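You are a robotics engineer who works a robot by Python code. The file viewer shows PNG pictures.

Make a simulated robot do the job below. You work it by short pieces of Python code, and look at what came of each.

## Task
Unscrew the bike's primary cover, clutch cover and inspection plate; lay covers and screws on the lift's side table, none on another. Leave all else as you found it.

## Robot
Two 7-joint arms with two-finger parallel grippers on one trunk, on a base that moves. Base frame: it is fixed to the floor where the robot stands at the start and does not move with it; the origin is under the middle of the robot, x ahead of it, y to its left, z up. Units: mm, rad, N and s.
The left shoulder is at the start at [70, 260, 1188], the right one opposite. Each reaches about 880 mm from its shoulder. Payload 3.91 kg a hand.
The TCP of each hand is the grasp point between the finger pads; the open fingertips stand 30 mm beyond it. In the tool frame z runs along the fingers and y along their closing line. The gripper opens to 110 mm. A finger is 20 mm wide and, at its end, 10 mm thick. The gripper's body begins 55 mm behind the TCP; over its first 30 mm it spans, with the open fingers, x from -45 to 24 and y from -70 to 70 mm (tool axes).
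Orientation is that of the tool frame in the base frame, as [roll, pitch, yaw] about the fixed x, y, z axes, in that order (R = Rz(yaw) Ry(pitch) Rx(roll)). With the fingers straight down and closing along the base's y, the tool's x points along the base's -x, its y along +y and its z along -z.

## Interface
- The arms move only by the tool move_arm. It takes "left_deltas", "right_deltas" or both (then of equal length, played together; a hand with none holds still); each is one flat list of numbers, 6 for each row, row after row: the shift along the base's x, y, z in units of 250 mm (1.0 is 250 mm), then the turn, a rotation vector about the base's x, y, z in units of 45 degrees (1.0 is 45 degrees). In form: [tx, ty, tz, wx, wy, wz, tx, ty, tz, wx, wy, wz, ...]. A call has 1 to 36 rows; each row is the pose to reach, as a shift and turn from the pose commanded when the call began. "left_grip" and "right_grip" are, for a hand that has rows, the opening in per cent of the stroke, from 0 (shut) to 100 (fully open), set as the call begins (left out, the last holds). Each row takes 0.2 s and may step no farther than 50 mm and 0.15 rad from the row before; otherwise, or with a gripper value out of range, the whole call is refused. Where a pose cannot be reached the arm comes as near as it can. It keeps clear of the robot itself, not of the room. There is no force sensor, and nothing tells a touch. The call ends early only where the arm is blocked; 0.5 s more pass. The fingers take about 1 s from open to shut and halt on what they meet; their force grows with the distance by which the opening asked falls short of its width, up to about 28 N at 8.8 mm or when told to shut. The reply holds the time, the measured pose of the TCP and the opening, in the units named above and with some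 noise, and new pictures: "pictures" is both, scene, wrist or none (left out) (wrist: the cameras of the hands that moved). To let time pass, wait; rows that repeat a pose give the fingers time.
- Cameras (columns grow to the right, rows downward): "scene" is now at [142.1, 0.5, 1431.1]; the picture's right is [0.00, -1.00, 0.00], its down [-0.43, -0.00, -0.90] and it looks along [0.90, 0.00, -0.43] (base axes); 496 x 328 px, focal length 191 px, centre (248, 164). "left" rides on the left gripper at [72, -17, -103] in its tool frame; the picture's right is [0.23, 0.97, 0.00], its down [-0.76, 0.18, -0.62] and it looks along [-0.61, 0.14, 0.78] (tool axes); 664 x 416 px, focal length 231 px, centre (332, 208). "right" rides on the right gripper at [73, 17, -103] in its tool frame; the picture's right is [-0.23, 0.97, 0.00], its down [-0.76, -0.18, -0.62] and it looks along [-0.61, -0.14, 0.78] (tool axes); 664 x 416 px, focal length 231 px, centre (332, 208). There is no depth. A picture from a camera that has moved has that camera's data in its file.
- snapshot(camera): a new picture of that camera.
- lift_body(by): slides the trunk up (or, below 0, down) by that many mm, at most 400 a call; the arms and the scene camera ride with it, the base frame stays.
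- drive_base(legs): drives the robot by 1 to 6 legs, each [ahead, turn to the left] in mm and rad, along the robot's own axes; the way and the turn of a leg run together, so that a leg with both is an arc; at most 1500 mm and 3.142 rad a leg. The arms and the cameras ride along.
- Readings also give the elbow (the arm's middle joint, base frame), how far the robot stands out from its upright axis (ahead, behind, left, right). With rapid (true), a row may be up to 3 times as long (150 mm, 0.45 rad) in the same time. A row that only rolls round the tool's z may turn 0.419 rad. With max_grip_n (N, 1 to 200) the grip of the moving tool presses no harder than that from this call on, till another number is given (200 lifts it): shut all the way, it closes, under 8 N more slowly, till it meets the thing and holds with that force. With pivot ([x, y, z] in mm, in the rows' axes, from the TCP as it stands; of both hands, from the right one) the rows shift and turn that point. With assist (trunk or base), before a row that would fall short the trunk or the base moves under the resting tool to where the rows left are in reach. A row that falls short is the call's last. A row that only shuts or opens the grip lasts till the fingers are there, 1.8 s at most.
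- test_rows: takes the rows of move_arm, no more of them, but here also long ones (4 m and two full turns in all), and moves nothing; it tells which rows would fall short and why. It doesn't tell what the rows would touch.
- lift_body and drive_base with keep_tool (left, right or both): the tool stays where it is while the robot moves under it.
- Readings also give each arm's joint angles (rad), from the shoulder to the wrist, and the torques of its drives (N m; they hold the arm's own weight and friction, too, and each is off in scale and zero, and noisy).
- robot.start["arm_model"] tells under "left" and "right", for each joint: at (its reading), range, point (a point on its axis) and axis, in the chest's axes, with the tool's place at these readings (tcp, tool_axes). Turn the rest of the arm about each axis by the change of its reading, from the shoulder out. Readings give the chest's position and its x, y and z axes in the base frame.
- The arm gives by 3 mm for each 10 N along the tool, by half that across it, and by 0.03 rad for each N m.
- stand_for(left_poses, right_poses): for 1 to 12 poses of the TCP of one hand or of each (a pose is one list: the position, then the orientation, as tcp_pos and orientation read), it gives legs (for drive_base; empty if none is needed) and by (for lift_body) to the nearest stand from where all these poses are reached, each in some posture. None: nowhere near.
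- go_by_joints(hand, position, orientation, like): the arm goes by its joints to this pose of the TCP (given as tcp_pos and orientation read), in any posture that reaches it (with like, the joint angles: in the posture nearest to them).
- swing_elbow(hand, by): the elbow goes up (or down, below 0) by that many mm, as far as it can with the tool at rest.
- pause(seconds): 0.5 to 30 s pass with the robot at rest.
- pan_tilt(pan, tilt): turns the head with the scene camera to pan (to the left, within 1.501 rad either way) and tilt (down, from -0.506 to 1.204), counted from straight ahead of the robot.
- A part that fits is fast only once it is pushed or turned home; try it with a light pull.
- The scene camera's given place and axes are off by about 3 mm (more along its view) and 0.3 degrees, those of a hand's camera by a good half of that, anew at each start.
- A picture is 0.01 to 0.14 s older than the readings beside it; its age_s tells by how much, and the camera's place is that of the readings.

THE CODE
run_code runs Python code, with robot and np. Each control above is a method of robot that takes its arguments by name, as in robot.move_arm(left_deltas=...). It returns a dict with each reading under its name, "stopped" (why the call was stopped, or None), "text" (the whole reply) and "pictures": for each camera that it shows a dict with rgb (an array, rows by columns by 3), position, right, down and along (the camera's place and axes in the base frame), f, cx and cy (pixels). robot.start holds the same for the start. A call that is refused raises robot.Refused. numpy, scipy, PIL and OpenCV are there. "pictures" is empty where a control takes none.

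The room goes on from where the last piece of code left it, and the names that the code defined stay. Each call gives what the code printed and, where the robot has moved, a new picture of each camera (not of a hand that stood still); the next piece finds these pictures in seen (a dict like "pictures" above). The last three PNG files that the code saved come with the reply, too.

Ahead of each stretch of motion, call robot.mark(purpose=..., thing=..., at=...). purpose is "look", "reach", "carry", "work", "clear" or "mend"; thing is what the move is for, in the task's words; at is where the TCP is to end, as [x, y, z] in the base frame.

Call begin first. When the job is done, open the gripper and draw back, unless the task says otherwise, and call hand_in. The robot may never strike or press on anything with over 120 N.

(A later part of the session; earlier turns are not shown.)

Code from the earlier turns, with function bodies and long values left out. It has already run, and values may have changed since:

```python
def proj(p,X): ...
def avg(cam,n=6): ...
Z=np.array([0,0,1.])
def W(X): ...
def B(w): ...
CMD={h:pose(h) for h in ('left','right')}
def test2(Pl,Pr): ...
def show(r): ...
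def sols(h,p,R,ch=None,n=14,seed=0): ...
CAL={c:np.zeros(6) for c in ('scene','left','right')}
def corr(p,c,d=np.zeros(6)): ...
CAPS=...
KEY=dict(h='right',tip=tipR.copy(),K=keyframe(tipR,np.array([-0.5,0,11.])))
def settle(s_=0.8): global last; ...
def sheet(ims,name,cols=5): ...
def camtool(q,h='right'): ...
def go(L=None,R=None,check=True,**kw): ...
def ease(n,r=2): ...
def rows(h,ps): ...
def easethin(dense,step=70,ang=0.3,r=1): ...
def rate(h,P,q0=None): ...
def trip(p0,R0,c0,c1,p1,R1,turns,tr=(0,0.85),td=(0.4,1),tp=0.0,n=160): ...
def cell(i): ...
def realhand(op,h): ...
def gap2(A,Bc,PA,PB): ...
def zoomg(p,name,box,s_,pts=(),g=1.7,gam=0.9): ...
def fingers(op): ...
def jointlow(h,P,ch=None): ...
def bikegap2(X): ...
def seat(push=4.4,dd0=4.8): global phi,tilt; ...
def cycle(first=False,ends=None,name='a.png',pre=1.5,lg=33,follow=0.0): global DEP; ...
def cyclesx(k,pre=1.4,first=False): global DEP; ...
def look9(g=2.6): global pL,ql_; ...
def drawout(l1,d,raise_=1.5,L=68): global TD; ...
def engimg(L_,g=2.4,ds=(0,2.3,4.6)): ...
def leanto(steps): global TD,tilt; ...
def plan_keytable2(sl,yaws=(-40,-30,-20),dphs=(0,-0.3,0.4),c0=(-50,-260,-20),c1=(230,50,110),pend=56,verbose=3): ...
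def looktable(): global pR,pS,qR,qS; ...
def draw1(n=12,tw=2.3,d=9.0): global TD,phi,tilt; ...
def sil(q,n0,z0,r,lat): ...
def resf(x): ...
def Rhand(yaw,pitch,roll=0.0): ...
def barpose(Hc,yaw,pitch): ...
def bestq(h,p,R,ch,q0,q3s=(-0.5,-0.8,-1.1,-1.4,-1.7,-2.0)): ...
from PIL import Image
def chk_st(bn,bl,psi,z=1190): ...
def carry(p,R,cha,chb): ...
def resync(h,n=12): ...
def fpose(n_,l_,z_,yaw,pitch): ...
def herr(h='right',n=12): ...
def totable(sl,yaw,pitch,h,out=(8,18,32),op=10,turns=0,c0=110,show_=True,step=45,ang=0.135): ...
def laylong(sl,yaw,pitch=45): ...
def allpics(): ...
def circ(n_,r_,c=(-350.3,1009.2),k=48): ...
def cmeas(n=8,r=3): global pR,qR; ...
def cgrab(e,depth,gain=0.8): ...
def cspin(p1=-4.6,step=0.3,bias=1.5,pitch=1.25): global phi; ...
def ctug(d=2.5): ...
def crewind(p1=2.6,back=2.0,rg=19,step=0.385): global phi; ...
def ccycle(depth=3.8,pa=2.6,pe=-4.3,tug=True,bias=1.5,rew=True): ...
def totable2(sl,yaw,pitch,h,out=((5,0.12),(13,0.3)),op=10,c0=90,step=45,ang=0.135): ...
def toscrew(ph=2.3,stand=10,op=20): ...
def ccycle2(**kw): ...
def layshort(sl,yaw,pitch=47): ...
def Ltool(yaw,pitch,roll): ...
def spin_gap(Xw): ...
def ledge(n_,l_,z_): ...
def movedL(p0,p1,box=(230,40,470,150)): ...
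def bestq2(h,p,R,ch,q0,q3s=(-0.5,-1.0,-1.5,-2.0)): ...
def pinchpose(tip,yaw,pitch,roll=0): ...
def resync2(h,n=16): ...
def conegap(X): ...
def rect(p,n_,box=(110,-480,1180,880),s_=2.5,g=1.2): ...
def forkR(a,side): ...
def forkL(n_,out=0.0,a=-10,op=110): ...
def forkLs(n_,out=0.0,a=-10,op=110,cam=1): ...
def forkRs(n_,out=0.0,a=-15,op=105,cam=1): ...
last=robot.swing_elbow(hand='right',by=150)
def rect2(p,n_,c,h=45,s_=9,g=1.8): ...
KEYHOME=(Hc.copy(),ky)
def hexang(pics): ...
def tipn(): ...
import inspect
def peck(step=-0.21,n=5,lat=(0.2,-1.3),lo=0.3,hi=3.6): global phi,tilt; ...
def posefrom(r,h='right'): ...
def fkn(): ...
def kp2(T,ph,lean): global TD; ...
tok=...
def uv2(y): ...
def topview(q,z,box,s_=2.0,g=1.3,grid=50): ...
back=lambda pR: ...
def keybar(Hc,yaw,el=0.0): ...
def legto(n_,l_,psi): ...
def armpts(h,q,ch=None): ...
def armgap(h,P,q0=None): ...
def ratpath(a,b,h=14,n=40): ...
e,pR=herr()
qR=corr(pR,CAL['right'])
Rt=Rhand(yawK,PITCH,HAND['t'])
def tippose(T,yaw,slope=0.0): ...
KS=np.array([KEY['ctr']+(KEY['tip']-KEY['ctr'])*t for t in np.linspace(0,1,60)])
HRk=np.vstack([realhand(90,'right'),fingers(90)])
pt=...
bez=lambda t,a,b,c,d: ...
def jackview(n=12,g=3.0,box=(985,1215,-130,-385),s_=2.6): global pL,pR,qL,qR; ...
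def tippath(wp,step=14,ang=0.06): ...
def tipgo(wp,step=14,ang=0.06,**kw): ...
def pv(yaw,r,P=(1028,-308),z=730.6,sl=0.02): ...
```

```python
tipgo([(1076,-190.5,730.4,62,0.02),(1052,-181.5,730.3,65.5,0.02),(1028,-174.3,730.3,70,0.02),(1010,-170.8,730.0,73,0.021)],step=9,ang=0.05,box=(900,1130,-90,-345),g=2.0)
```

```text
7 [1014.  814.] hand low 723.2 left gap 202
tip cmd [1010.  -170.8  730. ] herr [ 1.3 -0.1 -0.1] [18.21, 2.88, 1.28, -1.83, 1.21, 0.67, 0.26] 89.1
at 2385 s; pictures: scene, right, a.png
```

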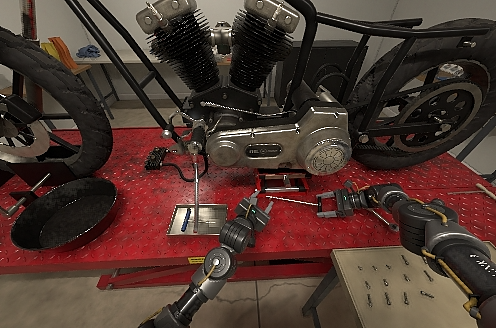

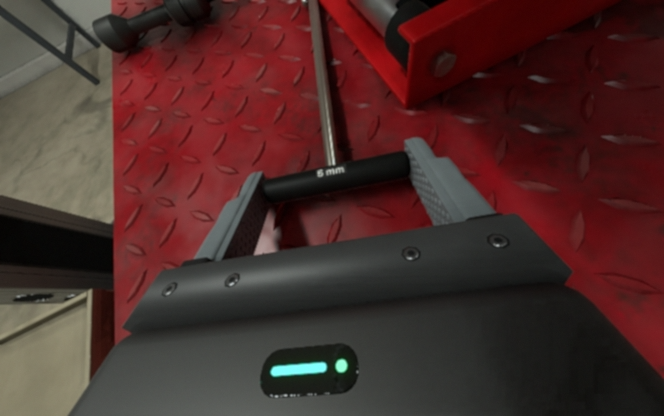

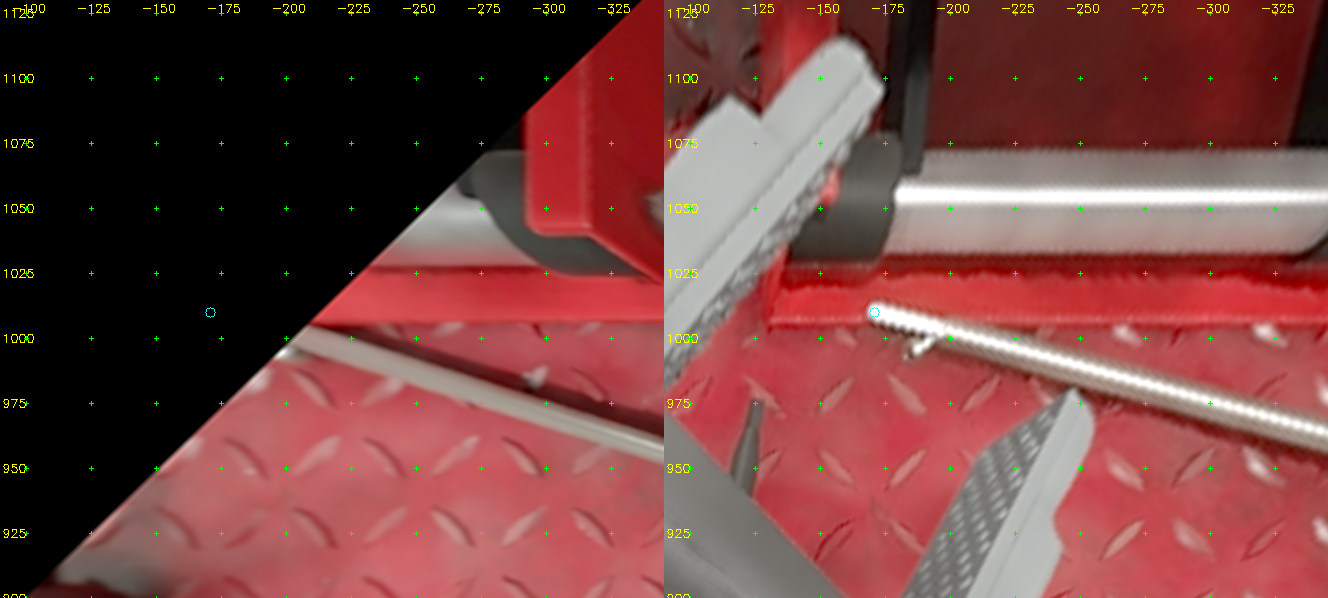

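```python
pL=avg('left',30);qL=corr(pL,CAL['left']);u=proj(qL,B([1001,-190,726]));zoomg(pL,'b.png',(int(u[0])-22,int(u[1])-18,int(u[0])+22,int(u[1])+18),20,g=1.6)
Image.fromarray(topview(qL,725.5,(975,1030,-160,-225),14,g=1.6,grid=10)).save('c.png')
```

```text
at 2385 s; pictures: b.png, c.png
```

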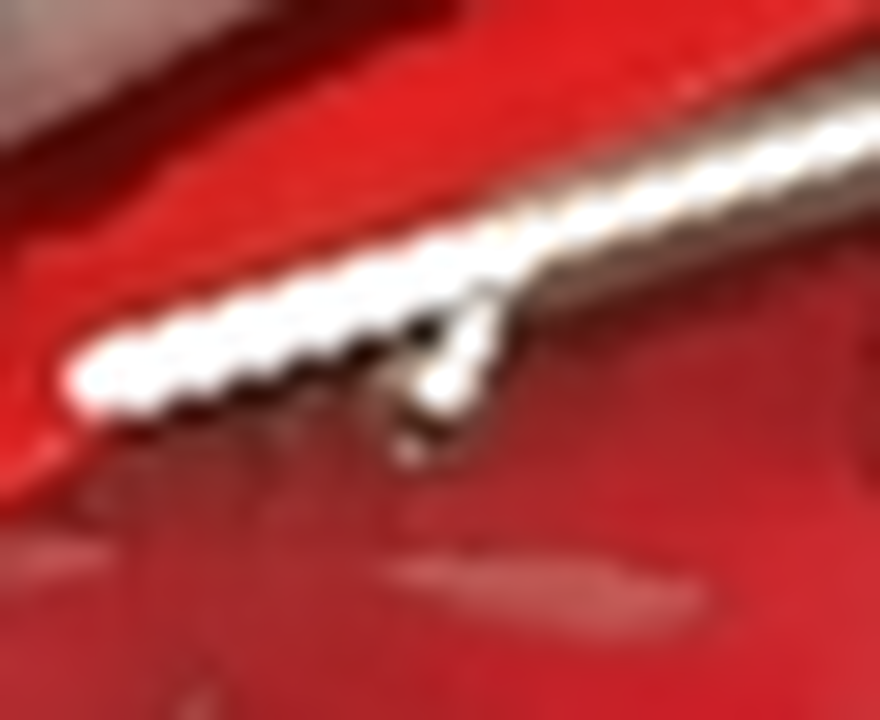

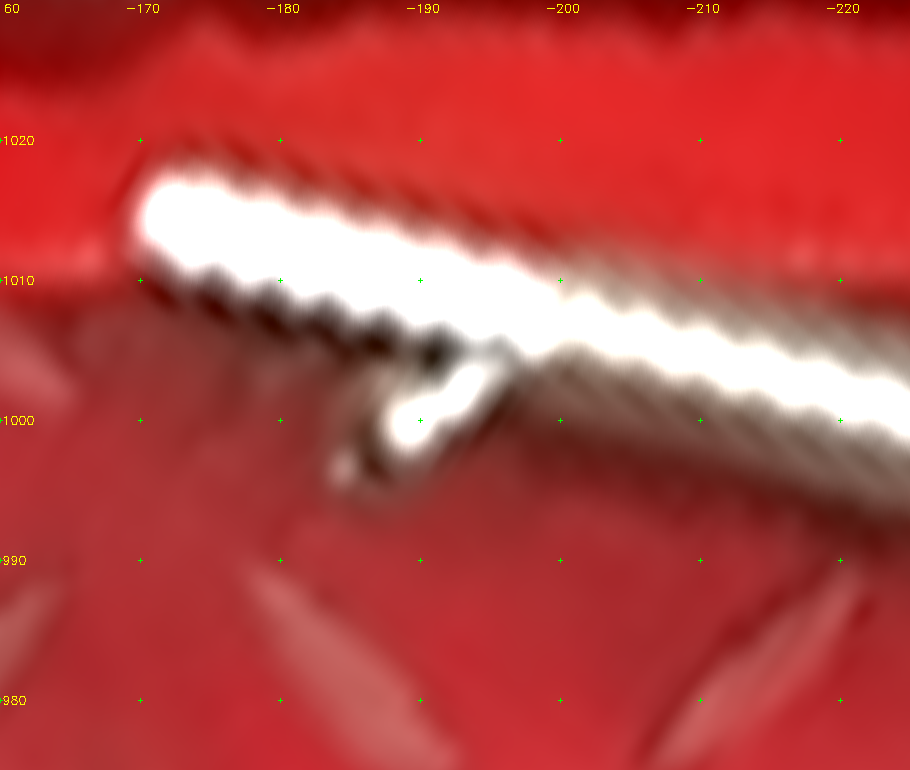

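```python
tipgo([(1004.5,-169.5,729.3,73.3,0.024),(999.5,-168.3,727.2,73.6,0.033),(990,-166.5,726.0,74.3,0.039),(950,-162.5,725.6,78,0.041),(915,-161.5,725.6,82,0.041),(892,-162,725.6,85,0.041)],step=9,ang=0.05,box=(830,1030,-90,-345),g=2.0)
pS=avg('scene',10);qS=corr(pS,CAL['scene']);Image.fromarray(topview(qS,726,(820,1030,-70,-330),4,grid=20)).save('b.png')
```

```text
9 [1024.  814.] hand low 723.2 left gap 207
tip cmd [ 892.  -162.   725.6] herr [1.2 2.3 0.5] [17.18, 2.82, 3.01, -1.22, 0.99, 0.78, 0.26] 89.1
at 2387 s; pictures: scene, right, a.png, b.png
```

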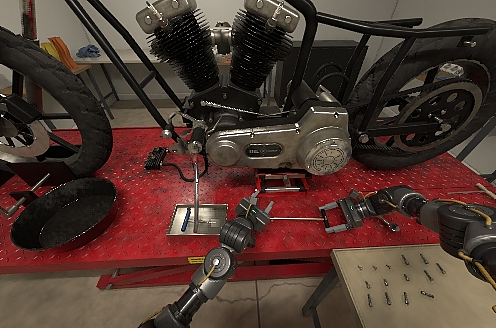

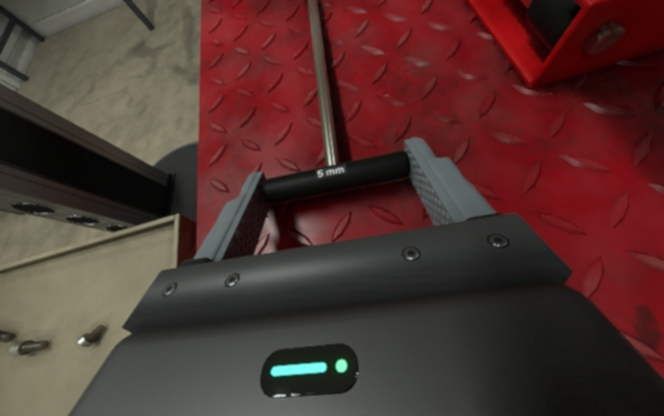

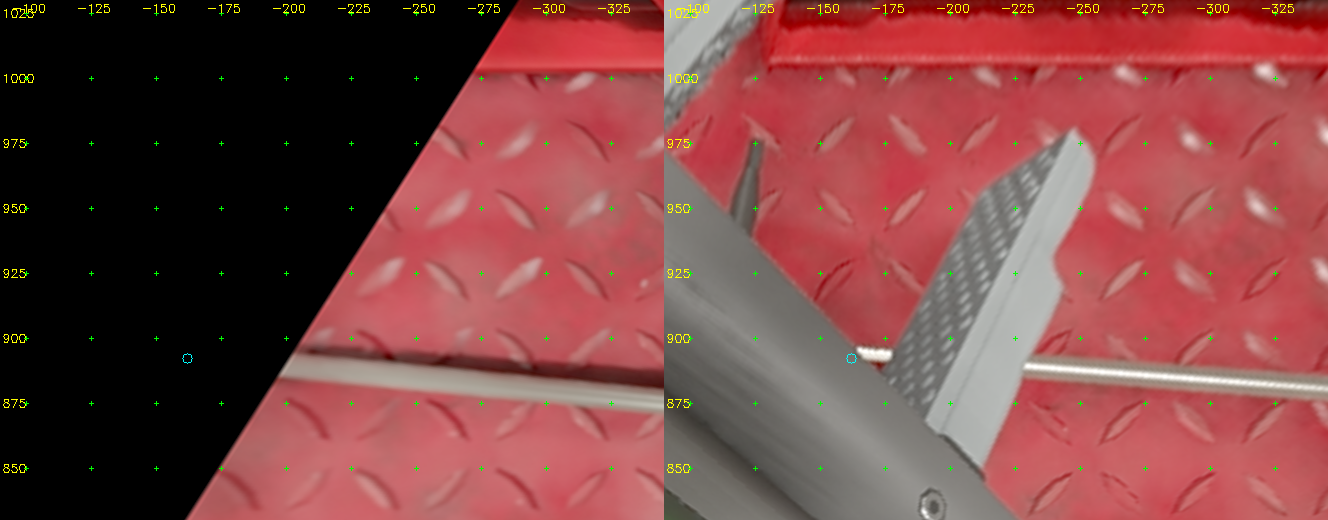

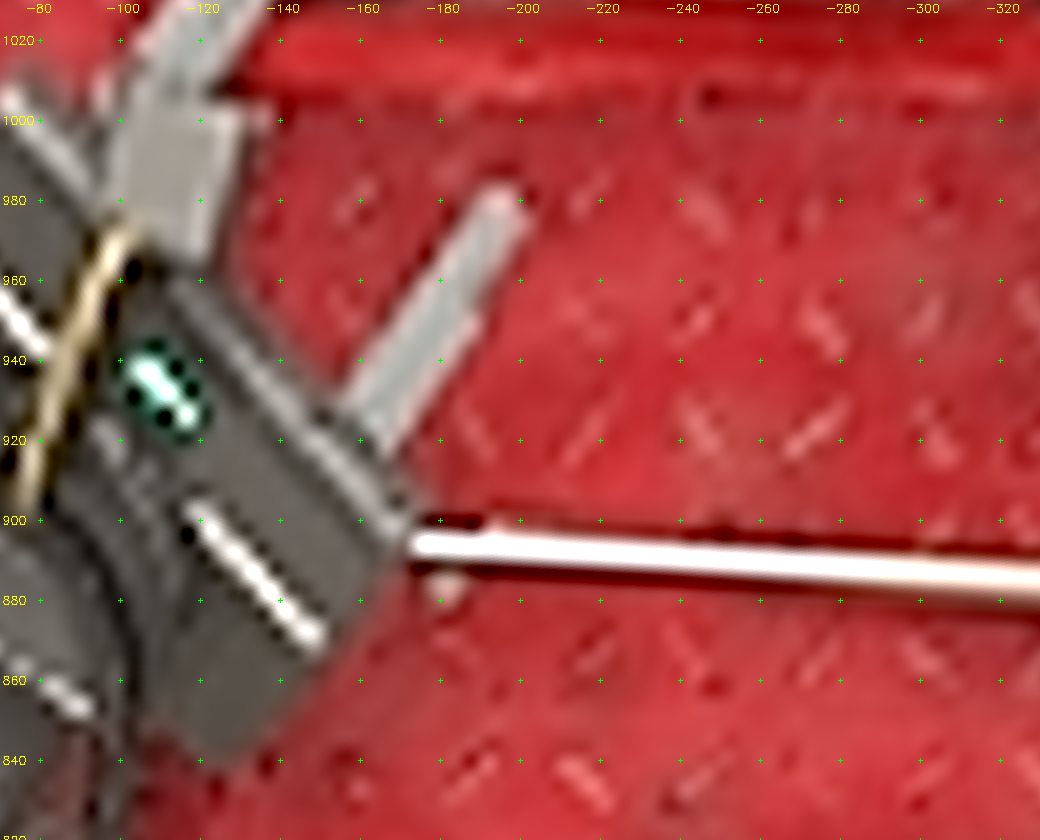

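```python
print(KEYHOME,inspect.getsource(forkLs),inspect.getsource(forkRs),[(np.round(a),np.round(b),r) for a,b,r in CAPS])
from scipy.interpolate import PchipInterpolator
th0=np.degrees(np.arctan2(*(KEY['tip']-KEY['ctr'])[[0,2]]));b0=W(CMD['right'][0]+CMD['right'][1]@KEY['ctr'])
wp=np.array([[*b0,85,th0+2.35],[b0[0]+2,b0[1],739,83.5,th0-2],[868,-380,752,68,th0-9],[850,-340,756,38,17.5],[835,-302,752,8,17],[831,-291,744,-2.8,18.5],[831,-291,733.8,-2.8,24.5]])
s=np.r_[0,np.cumsum(np.linalg.norm(np.diff(wp[:,:3],axis=0),axis=1)+3*np.linalg.norm(np.diff(wp[:,3:],axis=0),axis=1))];f=PchipInterpolator(s,wp,axis=0)
D=[barpose(x[:3],x[3],x[4]) for x in f(np.linspace(0,s[-1],200))];PR=easethin(D,22,0.11,r=3);print(rate('right',PR),jointlow('right',PR),[W(p+R@KEY['tip']).round().astype(int).tolist() for p,R in PR],[int(W(p+HRk@R.T)[:,2].min()) for p,R in PR])
pl,Rl=CMD['left'];p1,R1=forkLs(870,6);HLo=np.vstack([realhand(110,'left'),fingers(110)])
for turns in (0,1,-1):
    D,roll=trip(pl,Rl,pl-70*Rl[:,2]+50*Z,p1-B([70,50,10]),p1,R1,turns,tr=(0.15,1),td=(0.1,0.9),n=100);PL=easethin(D,40,0.28);a=rate('left',PL);print(turns,round(roll,2),a)
    if a['err']<1: print([int(bikegap2(W(p+HLo@R.T)).min()) for p,R in PL],gap2(HLo,np.vstack([KS,HRk]),PL,PR));PLok=PL
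```

```text
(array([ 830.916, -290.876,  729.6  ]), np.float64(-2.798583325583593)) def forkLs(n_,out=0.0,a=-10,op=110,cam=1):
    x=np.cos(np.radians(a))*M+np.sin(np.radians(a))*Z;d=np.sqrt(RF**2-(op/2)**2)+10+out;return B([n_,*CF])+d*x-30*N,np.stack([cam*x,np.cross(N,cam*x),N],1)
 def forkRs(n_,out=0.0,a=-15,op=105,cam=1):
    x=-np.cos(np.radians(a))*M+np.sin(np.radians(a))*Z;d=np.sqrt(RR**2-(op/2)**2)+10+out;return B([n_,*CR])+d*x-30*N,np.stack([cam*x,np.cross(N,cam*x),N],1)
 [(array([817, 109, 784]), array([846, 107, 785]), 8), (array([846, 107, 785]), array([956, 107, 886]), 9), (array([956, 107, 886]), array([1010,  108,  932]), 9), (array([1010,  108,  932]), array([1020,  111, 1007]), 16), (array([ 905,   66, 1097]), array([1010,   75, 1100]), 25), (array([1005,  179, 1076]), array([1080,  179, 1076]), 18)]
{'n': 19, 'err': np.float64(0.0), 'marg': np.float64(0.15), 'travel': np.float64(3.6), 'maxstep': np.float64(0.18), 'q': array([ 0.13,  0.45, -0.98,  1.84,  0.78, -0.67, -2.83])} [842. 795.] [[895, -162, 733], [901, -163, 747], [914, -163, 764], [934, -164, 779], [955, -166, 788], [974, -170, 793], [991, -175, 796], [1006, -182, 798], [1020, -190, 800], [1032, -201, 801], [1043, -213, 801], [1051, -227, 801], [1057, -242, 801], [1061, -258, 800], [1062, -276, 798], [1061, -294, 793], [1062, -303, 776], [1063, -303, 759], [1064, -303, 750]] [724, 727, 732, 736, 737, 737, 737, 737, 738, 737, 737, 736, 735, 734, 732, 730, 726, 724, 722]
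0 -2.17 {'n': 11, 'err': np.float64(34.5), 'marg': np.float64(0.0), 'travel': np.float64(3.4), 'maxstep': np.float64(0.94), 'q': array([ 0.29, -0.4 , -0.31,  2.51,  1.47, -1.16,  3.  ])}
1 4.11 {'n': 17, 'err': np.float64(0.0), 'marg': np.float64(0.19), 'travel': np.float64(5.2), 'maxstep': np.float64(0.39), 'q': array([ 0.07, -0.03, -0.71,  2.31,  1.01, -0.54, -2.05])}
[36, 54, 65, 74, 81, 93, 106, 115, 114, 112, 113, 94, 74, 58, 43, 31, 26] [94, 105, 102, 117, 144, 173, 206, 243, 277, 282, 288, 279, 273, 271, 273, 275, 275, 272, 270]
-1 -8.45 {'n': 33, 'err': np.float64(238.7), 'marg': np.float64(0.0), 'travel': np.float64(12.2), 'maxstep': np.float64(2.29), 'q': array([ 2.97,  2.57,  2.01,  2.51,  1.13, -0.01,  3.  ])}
at 2387 s; pictures: none, as the robot has not moved
```

```python
wp[-1]=[831,-291,734.2,-2.8,21.5];wp[-2,4]=18
s=np.r_[0,np.cumsum(np.linalg.norm(np.diff(wp[:,:3],axis=0),axis=1)+3*np.linalg.norm(np.diff(wp[:,3:],axis=0),axis=1))];f=PchipInterpolator(s,wp,axis=0)
D=[barpose(x[:3],x[3],x[4]) for x in f(np.linspace(0,s[-1],200))];PR=easethin(D,22,0.11,r=3)
t=test2(PLok,PR);print(t[:200],[round(W(p+HRk@R.T)[:,2].min(),1) for p,R in PR[-3:]]);assert 'every row' in t
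robot.mark(purpose='carry',thing='T-handle key: back to where it lay',at=[float(x) for x in PR[-1][0]])
go(L=PLok,R=PR,lg=100,quiet=True);settle(0.5);print(herr()[0].round(1))
robot.mark(purpose='clear',thing='T-handle key',at=[float(x) for x in PR[-1][0]+60*Z])
go(R=[CMD['right']],rg=100,quiet=True);show(last)
pS=avg('scene',16);qS=corr(pS,CAL['scene']);pR=avg('right',10);qR=corr(pR,CAL['right'])
sheet([topview(q,725.5,(850,920,-140,-220),8,grid=10,g=1.5) for q in (qS,qR)],'a.png',2)
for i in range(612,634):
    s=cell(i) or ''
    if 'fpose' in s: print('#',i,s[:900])
```

```text
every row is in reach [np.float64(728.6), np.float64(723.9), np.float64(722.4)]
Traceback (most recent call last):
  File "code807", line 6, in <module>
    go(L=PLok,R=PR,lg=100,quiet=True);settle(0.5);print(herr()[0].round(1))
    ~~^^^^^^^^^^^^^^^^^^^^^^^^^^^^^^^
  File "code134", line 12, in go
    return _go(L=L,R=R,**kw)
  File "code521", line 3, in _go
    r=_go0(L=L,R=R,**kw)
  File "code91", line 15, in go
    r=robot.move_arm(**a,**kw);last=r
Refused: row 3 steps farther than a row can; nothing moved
at 2387 s; pictures: scene
```

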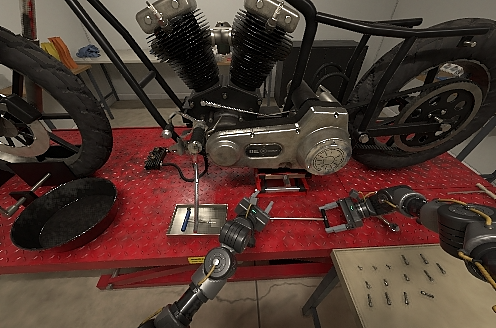

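```python
go(L=PLok,R=PR,lg=100,quiet=True,rapid=True);settle(0.5);print(herr()[0].round(1))
robot.mark(purpose='clear',thing='T-handle key',at=[float(x) for x in PR[-1][0]+60*Z])
go(R=[CMD['right']],rg=100,quiet=True);show(last)
pS=avg('scene',16);qS=corr(pS,CAL['scene']);pR=avg('right',10);qR=corr(pR,CAL['right'])
sheet([topview(q,725.5,(850,920,-140,-220),8,grid=10,g=1.5) for q in (qS,qR)],'a.png',2)
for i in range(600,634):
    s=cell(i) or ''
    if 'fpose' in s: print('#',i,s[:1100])
```

```text
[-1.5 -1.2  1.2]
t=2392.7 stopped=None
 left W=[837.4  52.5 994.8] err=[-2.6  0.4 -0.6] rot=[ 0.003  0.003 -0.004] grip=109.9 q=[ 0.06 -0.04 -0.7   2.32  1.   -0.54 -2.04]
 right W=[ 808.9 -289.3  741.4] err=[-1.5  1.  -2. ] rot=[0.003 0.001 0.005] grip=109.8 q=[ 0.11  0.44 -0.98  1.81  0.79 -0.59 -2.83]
at 2393 s; pictures: scene, right, left, a.png
```

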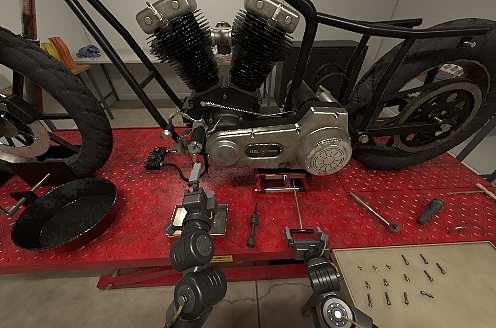

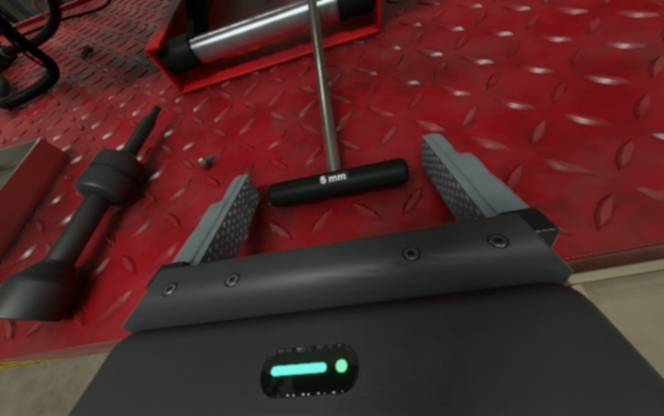

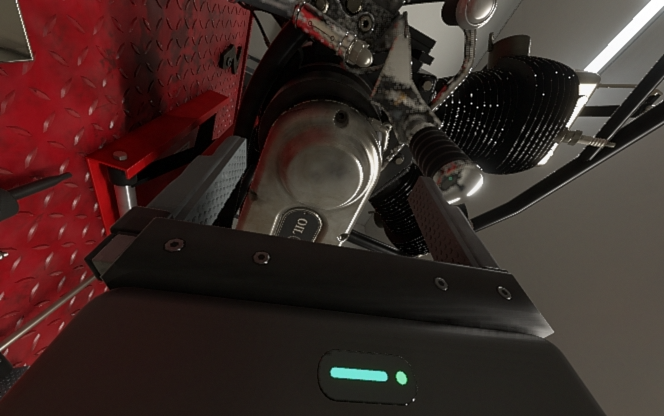

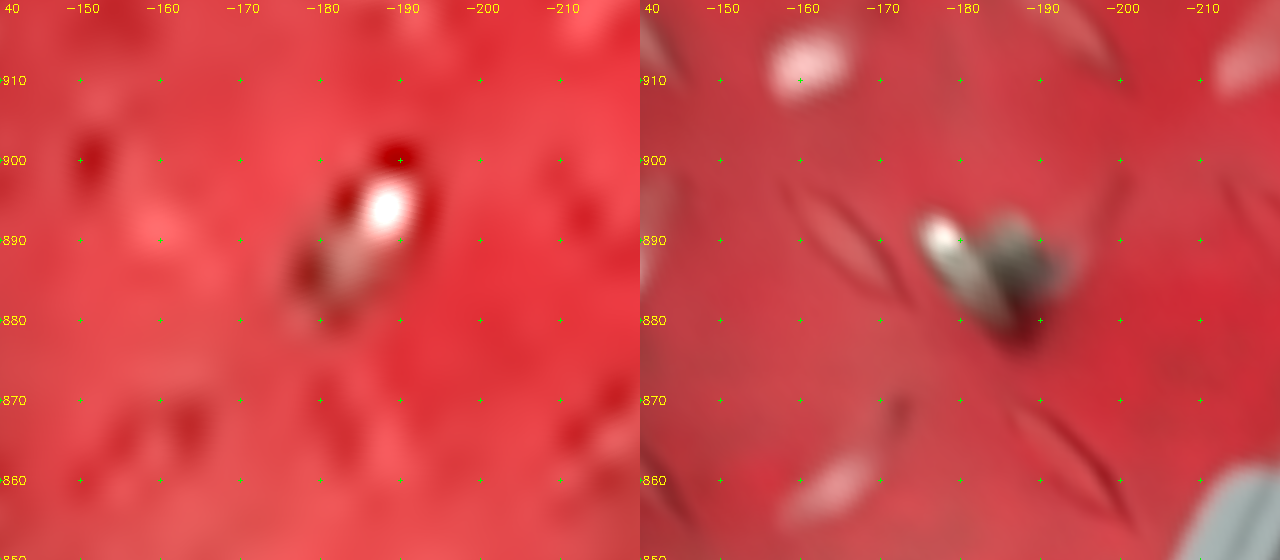

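```python
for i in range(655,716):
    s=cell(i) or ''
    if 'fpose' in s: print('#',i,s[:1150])
pR=avg('right',30);qR=corr(pR,CAL['right']);u=proj(qR,B([887,-185,726]));zoomg(pR,'a.png',(int(u[0])-18,int(u[1])-15,int(u[0])+18,int(u[1])+15),24,g=2.0,pts=[u]);print(W(qR['position']).round())
```

```text
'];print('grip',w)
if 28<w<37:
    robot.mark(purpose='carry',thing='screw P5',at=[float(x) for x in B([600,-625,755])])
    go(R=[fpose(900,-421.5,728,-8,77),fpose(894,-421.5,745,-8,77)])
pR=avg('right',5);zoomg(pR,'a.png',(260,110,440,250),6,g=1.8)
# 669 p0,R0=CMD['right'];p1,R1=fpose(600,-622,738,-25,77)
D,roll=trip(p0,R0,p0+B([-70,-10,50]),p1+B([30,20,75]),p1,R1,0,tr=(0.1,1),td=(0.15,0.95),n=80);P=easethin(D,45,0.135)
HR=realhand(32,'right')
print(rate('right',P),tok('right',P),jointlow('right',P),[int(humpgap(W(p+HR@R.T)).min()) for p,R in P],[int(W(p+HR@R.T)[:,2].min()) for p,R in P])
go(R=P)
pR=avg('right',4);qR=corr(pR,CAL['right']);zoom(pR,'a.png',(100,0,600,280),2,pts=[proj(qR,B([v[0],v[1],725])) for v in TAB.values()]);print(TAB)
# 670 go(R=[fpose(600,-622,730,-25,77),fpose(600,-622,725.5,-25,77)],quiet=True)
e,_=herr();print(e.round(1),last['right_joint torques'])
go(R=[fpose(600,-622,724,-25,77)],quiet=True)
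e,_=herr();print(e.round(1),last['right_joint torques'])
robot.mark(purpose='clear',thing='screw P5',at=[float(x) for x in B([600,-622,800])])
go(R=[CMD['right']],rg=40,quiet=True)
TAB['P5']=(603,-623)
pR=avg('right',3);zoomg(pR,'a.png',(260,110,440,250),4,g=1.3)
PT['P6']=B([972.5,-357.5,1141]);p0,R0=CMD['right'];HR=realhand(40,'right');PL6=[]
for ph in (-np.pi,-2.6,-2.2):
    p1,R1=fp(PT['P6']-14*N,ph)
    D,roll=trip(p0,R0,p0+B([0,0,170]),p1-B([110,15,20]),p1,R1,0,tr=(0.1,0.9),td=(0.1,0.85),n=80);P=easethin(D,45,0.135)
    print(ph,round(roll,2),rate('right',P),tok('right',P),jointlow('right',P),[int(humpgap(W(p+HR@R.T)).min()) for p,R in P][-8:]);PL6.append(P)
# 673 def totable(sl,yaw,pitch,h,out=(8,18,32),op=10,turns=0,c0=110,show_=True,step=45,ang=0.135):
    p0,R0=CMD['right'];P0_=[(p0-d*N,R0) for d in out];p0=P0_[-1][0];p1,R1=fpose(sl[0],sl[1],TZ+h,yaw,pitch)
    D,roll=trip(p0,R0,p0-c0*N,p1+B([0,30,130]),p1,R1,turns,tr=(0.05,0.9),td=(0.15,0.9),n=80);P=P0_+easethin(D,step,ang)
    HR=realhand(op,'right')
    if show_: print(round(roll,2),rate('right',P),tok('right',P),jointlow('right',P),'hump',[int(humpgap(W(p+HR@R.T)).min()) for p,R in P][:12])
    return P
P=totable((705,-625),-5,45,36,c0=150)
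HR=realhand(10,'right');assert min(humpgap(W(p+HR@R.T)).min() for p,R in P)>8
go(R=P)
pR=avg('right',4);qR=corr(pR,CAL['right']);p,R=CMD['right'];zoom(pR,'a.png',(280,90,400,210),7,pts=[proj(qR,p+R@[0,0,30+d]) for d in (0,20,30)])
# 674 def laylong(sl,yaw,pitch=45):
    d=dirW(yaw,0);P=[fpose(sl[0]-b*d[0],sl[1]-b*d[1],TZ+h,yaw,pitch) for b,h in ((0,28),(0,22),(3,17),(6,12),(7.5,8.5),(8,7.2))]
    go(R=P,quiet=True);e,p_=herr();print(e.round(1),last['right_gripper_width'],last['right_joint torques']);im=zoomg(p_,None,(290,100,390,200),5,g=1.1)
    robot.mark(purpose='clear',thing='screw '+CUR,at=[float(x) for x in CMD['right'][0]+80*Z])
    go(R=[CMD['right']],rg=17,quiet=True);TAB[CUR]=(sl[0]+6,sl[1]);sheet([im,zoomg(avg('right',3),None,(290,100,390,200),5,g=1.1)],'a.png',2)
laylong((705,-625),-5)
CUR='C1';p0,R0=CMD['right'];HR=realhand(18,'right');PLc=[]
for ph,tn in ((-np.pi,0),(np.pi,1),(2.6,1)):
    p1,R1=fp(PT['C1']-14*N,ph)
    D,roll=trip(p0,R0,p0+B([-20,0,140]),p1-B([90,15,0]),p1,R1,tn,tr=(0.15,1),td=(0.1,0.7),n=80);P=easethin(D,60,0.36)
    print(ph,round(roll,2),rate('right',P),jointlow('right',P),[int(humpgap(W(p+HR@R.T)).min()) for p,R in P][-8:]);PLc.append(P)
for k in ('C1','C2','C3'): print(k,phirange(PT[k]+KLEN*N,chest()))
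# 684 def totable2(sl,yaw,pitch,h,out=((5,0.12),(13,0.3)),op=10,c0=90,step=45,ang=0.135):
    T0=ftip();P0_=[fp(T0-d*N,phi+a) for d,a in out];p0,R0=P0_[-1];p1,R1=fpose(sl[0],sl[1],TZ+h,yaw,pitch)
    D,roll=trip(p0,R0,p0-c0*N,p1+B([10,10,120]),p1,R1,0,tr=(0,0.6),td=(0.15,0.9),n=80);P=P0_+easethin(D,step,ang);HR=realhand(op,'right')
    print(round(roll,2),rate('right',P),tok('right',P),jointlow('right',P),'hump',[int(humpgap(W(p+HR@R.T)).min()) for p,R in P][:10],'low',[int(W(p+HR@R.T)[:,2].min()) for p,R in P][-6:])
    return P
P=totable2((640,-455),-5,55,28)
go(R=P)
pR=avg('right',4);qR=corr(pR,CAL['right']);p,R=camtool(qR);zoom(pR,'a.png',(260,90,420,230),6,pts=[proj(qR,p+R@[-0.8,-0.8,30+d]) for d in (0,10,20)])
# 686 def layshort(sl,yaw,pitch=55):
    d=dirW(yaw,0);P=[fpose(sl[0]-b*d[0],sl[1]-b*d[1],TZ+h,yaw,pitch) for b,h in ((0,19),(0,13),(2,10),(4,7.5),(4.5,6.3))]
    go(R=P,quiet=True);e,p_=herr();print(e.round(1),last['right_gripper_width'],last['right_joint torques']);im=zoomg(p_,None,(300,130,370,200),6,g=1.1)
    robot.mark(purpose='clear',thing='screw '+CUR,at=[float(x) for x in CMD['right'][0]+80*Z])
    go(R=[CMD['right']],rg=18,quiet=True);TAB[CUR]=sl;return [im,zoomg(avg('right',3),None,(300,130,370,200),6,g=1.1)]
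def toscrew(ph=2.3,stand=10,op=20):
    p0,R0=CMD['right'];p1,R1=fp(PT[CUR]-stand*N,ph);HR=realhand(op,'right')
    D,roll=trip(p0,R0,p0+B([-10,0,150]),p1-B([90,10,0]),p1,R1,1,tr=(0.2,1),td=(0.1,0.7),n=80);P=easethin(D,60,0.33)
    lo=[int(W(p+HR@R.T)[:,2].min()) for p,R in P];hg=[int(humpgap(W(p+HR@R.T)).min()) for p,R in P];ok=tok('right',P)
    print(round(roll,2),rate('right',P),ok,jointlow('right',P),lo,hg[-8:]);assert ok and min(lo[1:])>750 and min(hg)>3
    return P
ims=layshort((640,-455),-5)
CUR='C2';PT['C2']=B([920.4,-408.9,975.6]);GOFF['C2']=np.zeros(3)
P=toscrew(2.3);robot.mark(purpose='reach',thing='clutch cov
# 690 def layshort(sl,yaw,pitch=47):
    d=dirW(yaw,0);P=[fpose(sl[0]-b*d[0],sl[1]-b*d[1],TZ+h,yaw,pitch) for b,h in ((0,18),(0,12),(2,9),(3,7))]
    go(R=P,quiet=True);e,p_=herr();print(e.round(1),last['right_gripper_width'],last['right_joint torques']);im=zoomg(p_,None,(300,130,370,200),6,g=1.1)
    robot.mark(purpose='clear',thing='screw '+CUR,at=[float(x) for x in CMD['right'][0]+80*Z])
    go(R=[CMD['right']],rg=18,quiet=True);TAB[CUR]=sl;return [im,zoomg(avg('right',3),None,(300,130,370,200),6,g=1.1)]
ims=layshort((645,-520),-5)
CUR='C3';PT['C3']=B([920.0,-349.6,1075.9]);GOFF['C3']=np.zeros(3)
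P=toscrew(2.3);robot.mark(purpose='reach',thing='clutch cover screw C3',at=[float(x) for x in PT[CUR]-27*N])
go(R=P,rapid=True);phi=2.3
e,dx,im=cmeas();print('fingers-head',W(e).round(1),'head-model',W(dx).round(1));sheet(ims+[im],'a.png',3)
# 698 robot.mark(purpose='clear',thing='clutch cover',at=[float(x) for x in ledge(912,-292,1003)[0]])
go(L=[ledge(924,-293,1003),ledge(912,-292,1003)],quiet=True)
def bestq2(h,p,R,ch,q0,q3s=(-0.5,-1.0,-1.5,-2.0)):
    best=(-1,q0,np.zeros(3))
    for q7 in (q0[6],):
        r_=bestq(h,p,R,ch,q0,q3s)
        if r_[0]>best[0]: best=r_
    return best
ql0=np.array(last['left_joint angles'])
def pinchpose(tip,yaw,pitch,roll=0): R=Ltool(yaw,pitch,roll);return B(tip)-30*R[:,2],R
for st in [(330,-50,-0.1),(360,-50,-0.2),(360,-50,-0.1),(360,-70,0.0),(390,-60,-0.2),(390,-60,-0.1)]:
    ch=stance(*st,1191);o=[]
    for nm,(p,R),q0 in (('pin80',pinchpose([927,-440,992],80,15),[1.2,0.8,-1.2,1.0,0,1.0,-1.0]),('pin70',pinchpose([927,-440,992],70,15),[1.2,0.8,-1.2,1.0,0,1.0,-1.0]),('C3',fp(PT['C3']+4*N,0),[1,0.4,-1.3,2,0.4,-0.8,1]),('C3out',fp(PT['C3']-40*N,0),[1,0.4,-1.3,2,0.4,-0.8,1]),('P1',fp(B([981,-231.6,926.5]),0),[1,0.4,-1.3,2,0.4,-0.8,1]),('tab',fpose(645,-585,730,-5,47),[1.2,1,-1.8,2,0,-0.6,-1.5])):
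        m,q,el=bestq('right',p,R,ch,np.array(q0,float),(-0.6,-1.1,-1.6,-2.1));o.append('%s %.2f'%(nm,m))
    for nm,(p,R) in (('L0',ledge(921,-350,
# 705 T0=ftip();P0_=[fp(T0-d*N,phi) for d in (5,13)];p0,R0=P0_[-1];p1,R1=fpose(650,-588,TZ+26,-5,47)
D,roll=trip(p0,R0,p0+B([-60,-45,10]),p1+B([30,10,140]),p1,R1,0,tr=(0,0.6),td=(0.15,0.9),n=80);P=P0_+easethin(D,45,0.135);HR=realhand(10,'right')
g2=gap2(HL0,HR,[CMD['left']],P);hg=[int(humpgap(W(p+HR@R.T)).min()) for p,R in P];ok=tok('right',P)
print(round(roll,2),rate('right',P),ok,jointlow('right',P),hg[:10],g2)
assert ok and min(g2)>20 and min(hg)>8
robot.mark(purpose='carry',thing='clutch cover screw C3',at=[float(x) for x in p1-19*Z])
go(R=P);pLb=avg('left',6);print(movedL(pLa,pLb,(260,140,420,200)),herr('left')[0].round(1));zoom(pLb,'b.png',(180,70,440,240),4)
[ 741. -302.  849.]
at 2393 s; pictures: a.png
```

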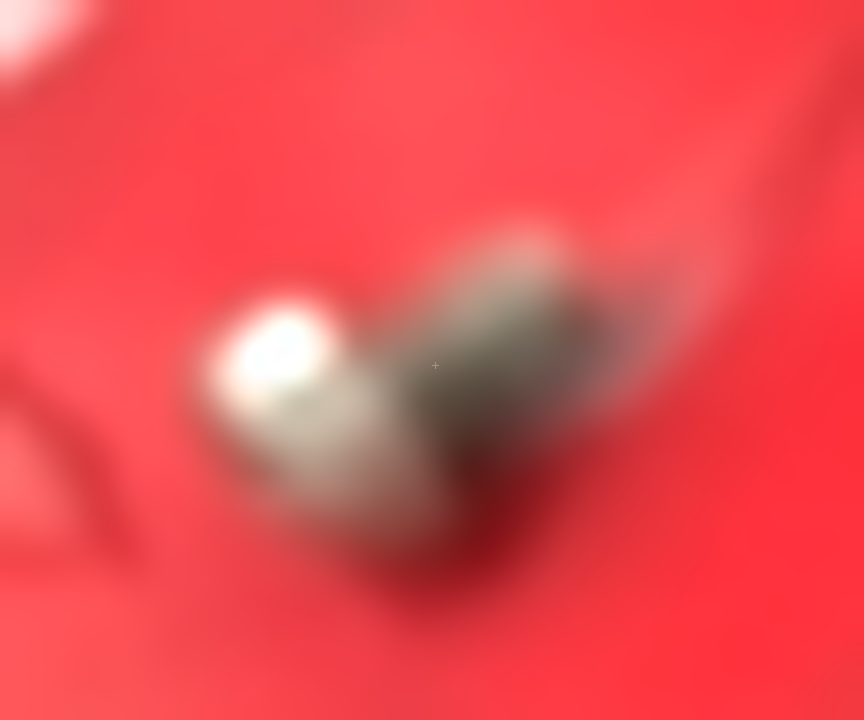

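```python
p0,R0=CMD['right'];IY=32;ip=np.array([887,-185.5])+4*uv2(IY);p1,R1=fpose(*ip,752,IY,77);PA=[(p0-d*R0[:,2]*0.6+d*Z,R0) for d in (5,14)]
pa=PA[-1][0];D,roll=trip(pa,R0,pa+B([-5,0,45]),p1+B([-25,-15,35]),p1,R1,0,tr=(0.05,0.95),td=(0.05,0.95),n=80);P=PA+easethin(D,30,0.135);H3=realhand(33,'right')
print(rate('right',P),tok('right',P),jointlow('right',P),[int(conegap(W(p+H3@R.T)).min()) for p,R in P],armgap('right',P),[int(W(p+realhand(110,'right')@R.T)[:,2].min()) for p,R in P],gap2(HLo,H3,[CMD['left']],P)[-3:])
assert tok('right',P) and min(armgap('right',P))>8
robot.mark(purpose='reach',thing='inspection plate screw on the lift top',at=[float(x) for x in p1-27*Z])
go(R=PA,quiet=True);go(R=P[2:],rg=29,quiet=True);settle(0.5)
e,pR=herr(n=20);qR=corr(pR,CAL['right']);print(e.round(1),last['right_gripper_width']);pt,Rt=camtool(qR,'right');print('tips',W(pt+Rt@[-0.8,-0.8,30]).round(1))
Image.fromarray(topview(qR,725.5,(855,920,-150,-220),11,grid=10,g=1.7)).save('a.png')
```

```text
{'n': 13, 'err': np.float64(0.0), 'marg': np.float64(0.0), 'travel': np.float64(3.4), 'maxstep': np.float64(0.33), 'q': array([ 0.48, -0.29,  0.08,  1.43, -0.8 , -1.79, -2.99])} False [826. 799.] [182, 182, 177, 156, 134, 114, 95, 80, 72, 67, 69, 55, 53] [208, 206, 199, 182, 165, 149, 133, 117, 102, 87, 69, 51, 49] [728, 739, 750, 757, 760, 761, 763, 764, 764, 765, 764, 758, 749] [179, 174, 170]
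Traceback (most recent call last):
  File "code810", line 4, in <module>
    assert tok('right',P) and min(armgap('right',P))>8
           ^^^^^^^^^^^^^^^^^^^^^^^^^^^^^^^^^^^^^^^^^^^
AssertionError
at 2393 s; pictures: scene
```

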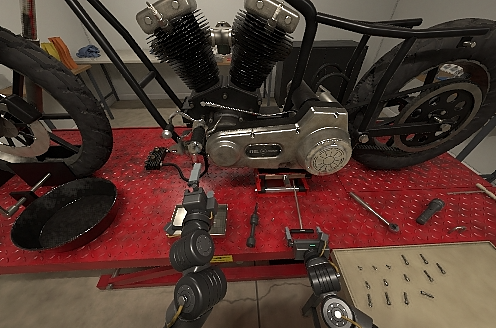

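```python
def hover(IY,pt_,h=752,c1=(-25,-15,35),tr=(0.05,0.95)):
    ip=np.array([887,-185.5])+4*uv2(IY);p1,R1=fpose(*ip,h,IY,pt_)
    D,roll=trip(pa,R0,pa+B([-5,0,45]),p1+B(c1),p1,R1,0,tr=tr,td=(0.05,0.95),n=80);P=PA+easethin(D,30,0.135);return P,[(p1-(h-724.4)*t*Z,R1) for t in (0.5,1)]
for IY,pt_ in ((32,77),(32,66),(18,72),(45,66),(-50,80),(-50,70)):
    P,E=hover(IY,pt_);print(IY,pt_,rate('right',P+E),jointlow('right',P+E),robot.test_rows(right_deltas=rows('right',P+E))['text'][:230])
print([ (round(m,2),q.round(2).tolist(),el.round().tolist()) for m,q,el in sols('right',*fpose(890,-183,725,32,77))[:5]])
```

```text
32 77 {'n': 15, 'err': np.float64(0.0), 'marg': np.float64(0.0), 'travel': np.float64(3.5), 'maxstep': np.float64(0.33), 'q': array([ 0.47, -0.23,  0.01,  1.37, -0.79, -1.69, -2.95])} [826. 799.] right hand would fall short: row 10, 11, 12, 13, 14, 15 (row 10: the arm would meet the robot's body; short by 7.0 mm and 0.07 rad; another posture of the arm reaches the last pose; with assist the robot looks for a place from whi
32 66 {'n': 13, 'err': np.float64(0.0), 'marg': np.float64(0.0), 'travel': np.float64(3.5), 'maxstep': np.float64(0.51), 'q': array([ 0.38, -0.21,  0.05,  1.5 , -0.87, -1.52, -2.93])} [821. 799.] every row is in reach
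18 72 {'n': 13, 'err': np.float64(0.0), 'marg': np.float64(0.0), 'travel': np.float64(2.7), 'maxstep': np.float64(0.29), 'q': array([ 0.38, -0.16, -0.21,  1.51, -0.34, -1.61, -2.98])} [830. 799.] right hand would fall short: row 10, 11, 12 (row 10: the arm would meet the robot's body; short by 17.0 mm and 0.087 rad; another posture of the arm reaches the last pose; with assist the robot looks for a place from which the row
45 66 {'n': 15, 'err': np.float64(5.3), 'marg': np.float64(0.0), 'travel': np.float64(4.5), 'maxstep': np.float64(0.63), 'q': array([ 0.47, -0.26,  0.26,  1.37, -1.24, -1.55, -2.95])} [828. 799.] every row is in reach
-50 80 {'n': 16, 'err': np.float64(0.0), 'marg': np.float64(0.0), 'travel': np.float64(3.1), 'maxstep': np.float64(0.31), 'q': array([ 0.67, -0.13, -0.83,  1.13,  1.12, -1.82, -2.72])} [835. 799.] every row is in reach
-50 70 {'n': 15, 'err': np.float64(1.0), 'marg': np.float64(0.0), 'travel': np.float64(3.7), 'maxstep': np.float64(0.52), 'q': array([ 0.7 , -0.09, -1.08,  1.14,  1.23, -1.8 , -2.64])} [837. 799.] right hand would fall short: row 7, 8, 9, 10, 11, 12, 13, 14, 15 (row 7: joint 5, 7 at its end (1 is at the shoulder); short by 14.0 mm and 0.122 rad; another posture of the arm reaches the last pose; with assist the robot looks f
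[(np.float64(0.53), [1.44, 0.17, -2.04, 1.36, -0.87, -0.15, -1.04], [728.0, -393.0, 1129.0]), (np.float64(0.45), [1.47, 0.15, -2.12, 1.37, -0.81, -0.11, -0.99], [731.0, -387.0, 1140.0]), (np.float64(0.39), [1.5, 0.13, -2.17, 1.38, -0.77, -0.09, -0.96], [733.0, -382.0, 1148.0]), (np.float64(0.36), [1.26, 0.23, -1.67, 1.3, -1.11, -0.33, -1.24], [710.0, -408.0, 1075.0]), (np.float64(0.35), [1.25, 0.23, -1.65, 1.3, -1.11, -0.34, -1.24], [709.0, -409.0, 1072.0])]
at 2393 s; pictures: scene
```

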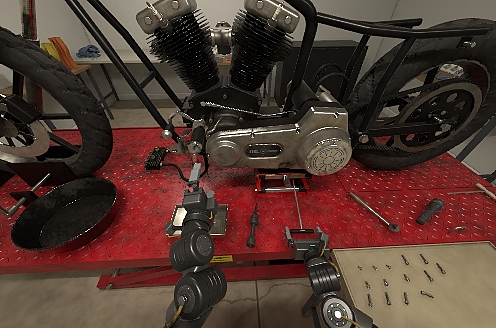

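```python
pm_,Rm_=fpose(868,-225,785,30,54)
D,roll=trip(pa,R0,pa+B([-3,0,30]),pm_+B([-10,-25,0]),pm_,Rm_,0,tr=(0.05,0.95),td=(0.05,0.95),n=80);P=PA+easethin(D,30,0.135);print(rate('right',P),jointlow('right',P));assert tok('right',P)
robot.mark(purpose='reach',thing='inspection plate screw on the lift top',at=[float(x) for x in fpose(890,-183.5,724.4,32,77)[0]])
go(R=P,quiet=True)
last=robot.swing_elbow(hand='right',by=220);print(last['stopped'],last['right_joint angles'],W(np.array(last['right_elbow'])).round());resync2('right')
IY=32;ip=np.array([887,-185.5])+4*uv2(IY);p1,R1=fpose(*ip,750,IY,77);p0,R0=CMD['right']
D,roll=trip(p0,R0,p0+(p1-p0)*0.3+5*Z,p1+12*Z,p1,R1,0,tr=(0,1),td=(0,1),n=60);P=easethin(D,25,0.12);print(rate('right',P),armgap('right',P));assert tok('right',P) and min(armgap('right',P))>8
go(R=P,rg=29,quiet=True);settle(0.5)
e,pR=herr(n=20);qR=corr(pR,CAL['right']);print(e.round(1),last['right_gripper_width']);pt,Rt=camtool(qR,'right');print('tips',W(pt+Rt@[-0.8,-0.8,30]).round(1))
Image.fromarray(topview(qR,725.5,(855,920,-150,-220),11,grid=10,g=1.7)).save('a.png')
```

```text
{'n': 10, 'err': np.float64(0.0), 'marg': np.float64(0.06), 'travel': np.float64(3.0), 'maxstep': np.float64(0.58), 'q': array([ 0.65,  0.45, -0.71,  1.81, -1.24, -0.86, -1.64])} [844. 799.]
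None [1.538, 0.496, -2.19, 1.885, -0.403, -0.572, -1.086] [ 687. -509. 1159.]
{'n': 5, 'err': np.float64(0.0), 'marg': np.float64(0.38), 'travel': np.float64(0.9), 'maxstep': np.float64(0.14), 'q': array([ 1.56,  0.14, -2.17,  1.43, -0.79, -0.07, -0.92])} [83, 72, 61, 49, 44]
[3.8 1.2 0.1] 32.3
tips [ 892.5 -180.5  749.4]
at 2400 s; pictures: scene, right, a.png
```

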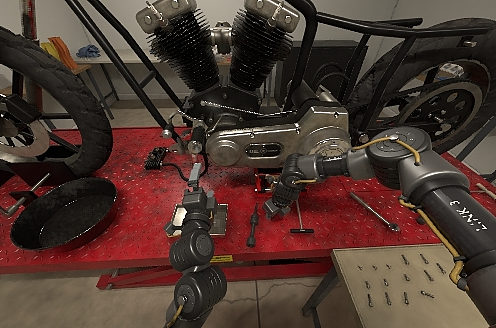

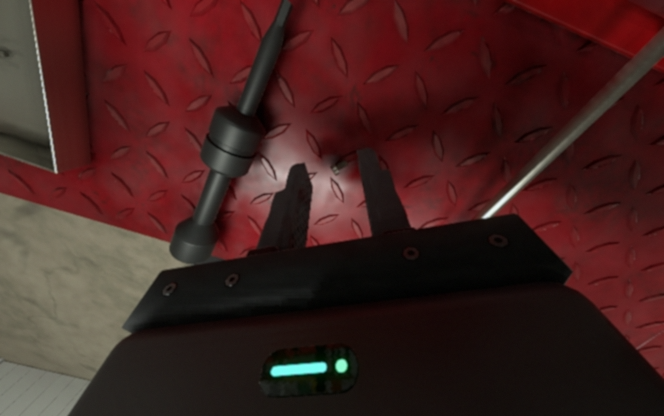

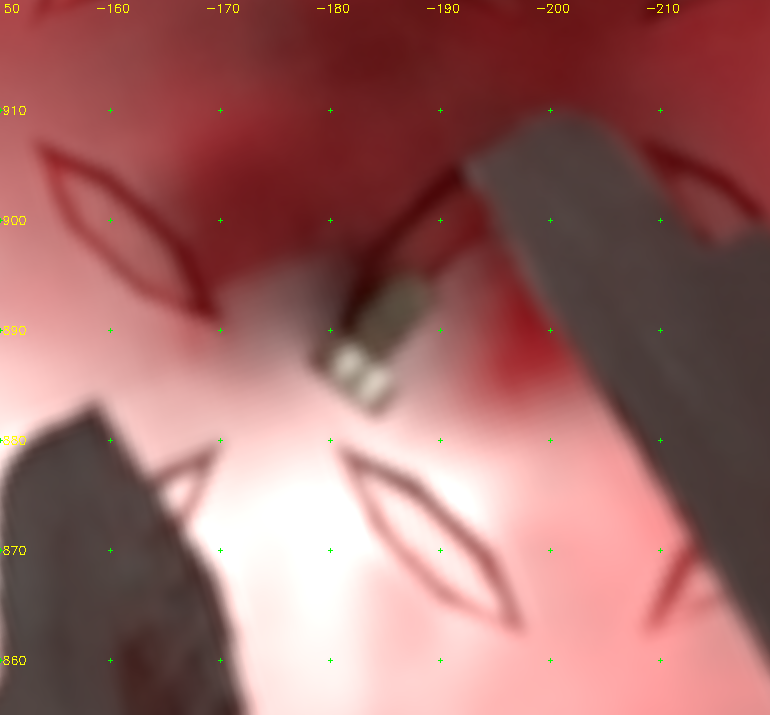

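```python
P=[fpose(890.4-1.0*t,-183.4-1.1*t,750-24.6*t,32+20*min(1,1.4*t),77) for t in ease(5,1)];assert tok('right',P)
go(R=P,rg=25,quiet=True);settle(0.5)
e,pR=herr(n=20);qR=corr(pR,CAL['right']);print(e.round(1),last['right_gripper_width'],last['right_joint torques']);pt,Rt=camtool(qR,'right');print('tips',W(pt+Rt@[-0.8,-0.8,30]).round(1))
pts=[proj(qR,pt+Rt@[x-0.8,y-0.8,30]) for x in (-10,0,10) for y in (-13.7,0,13.7)];zoomg(pR,'a.png',(290,130,380,210),10,pts=pts,g=2.5)
```

```text
[ 2.8  2.8 -0.4] 26.9 [18.87, -0.86, 4.13, -1.36, 0.74, -0.03, 0.27]
tips [ 890.  -180.7  724.2]
at 2401 s; pictures: scene, right, a.png
```

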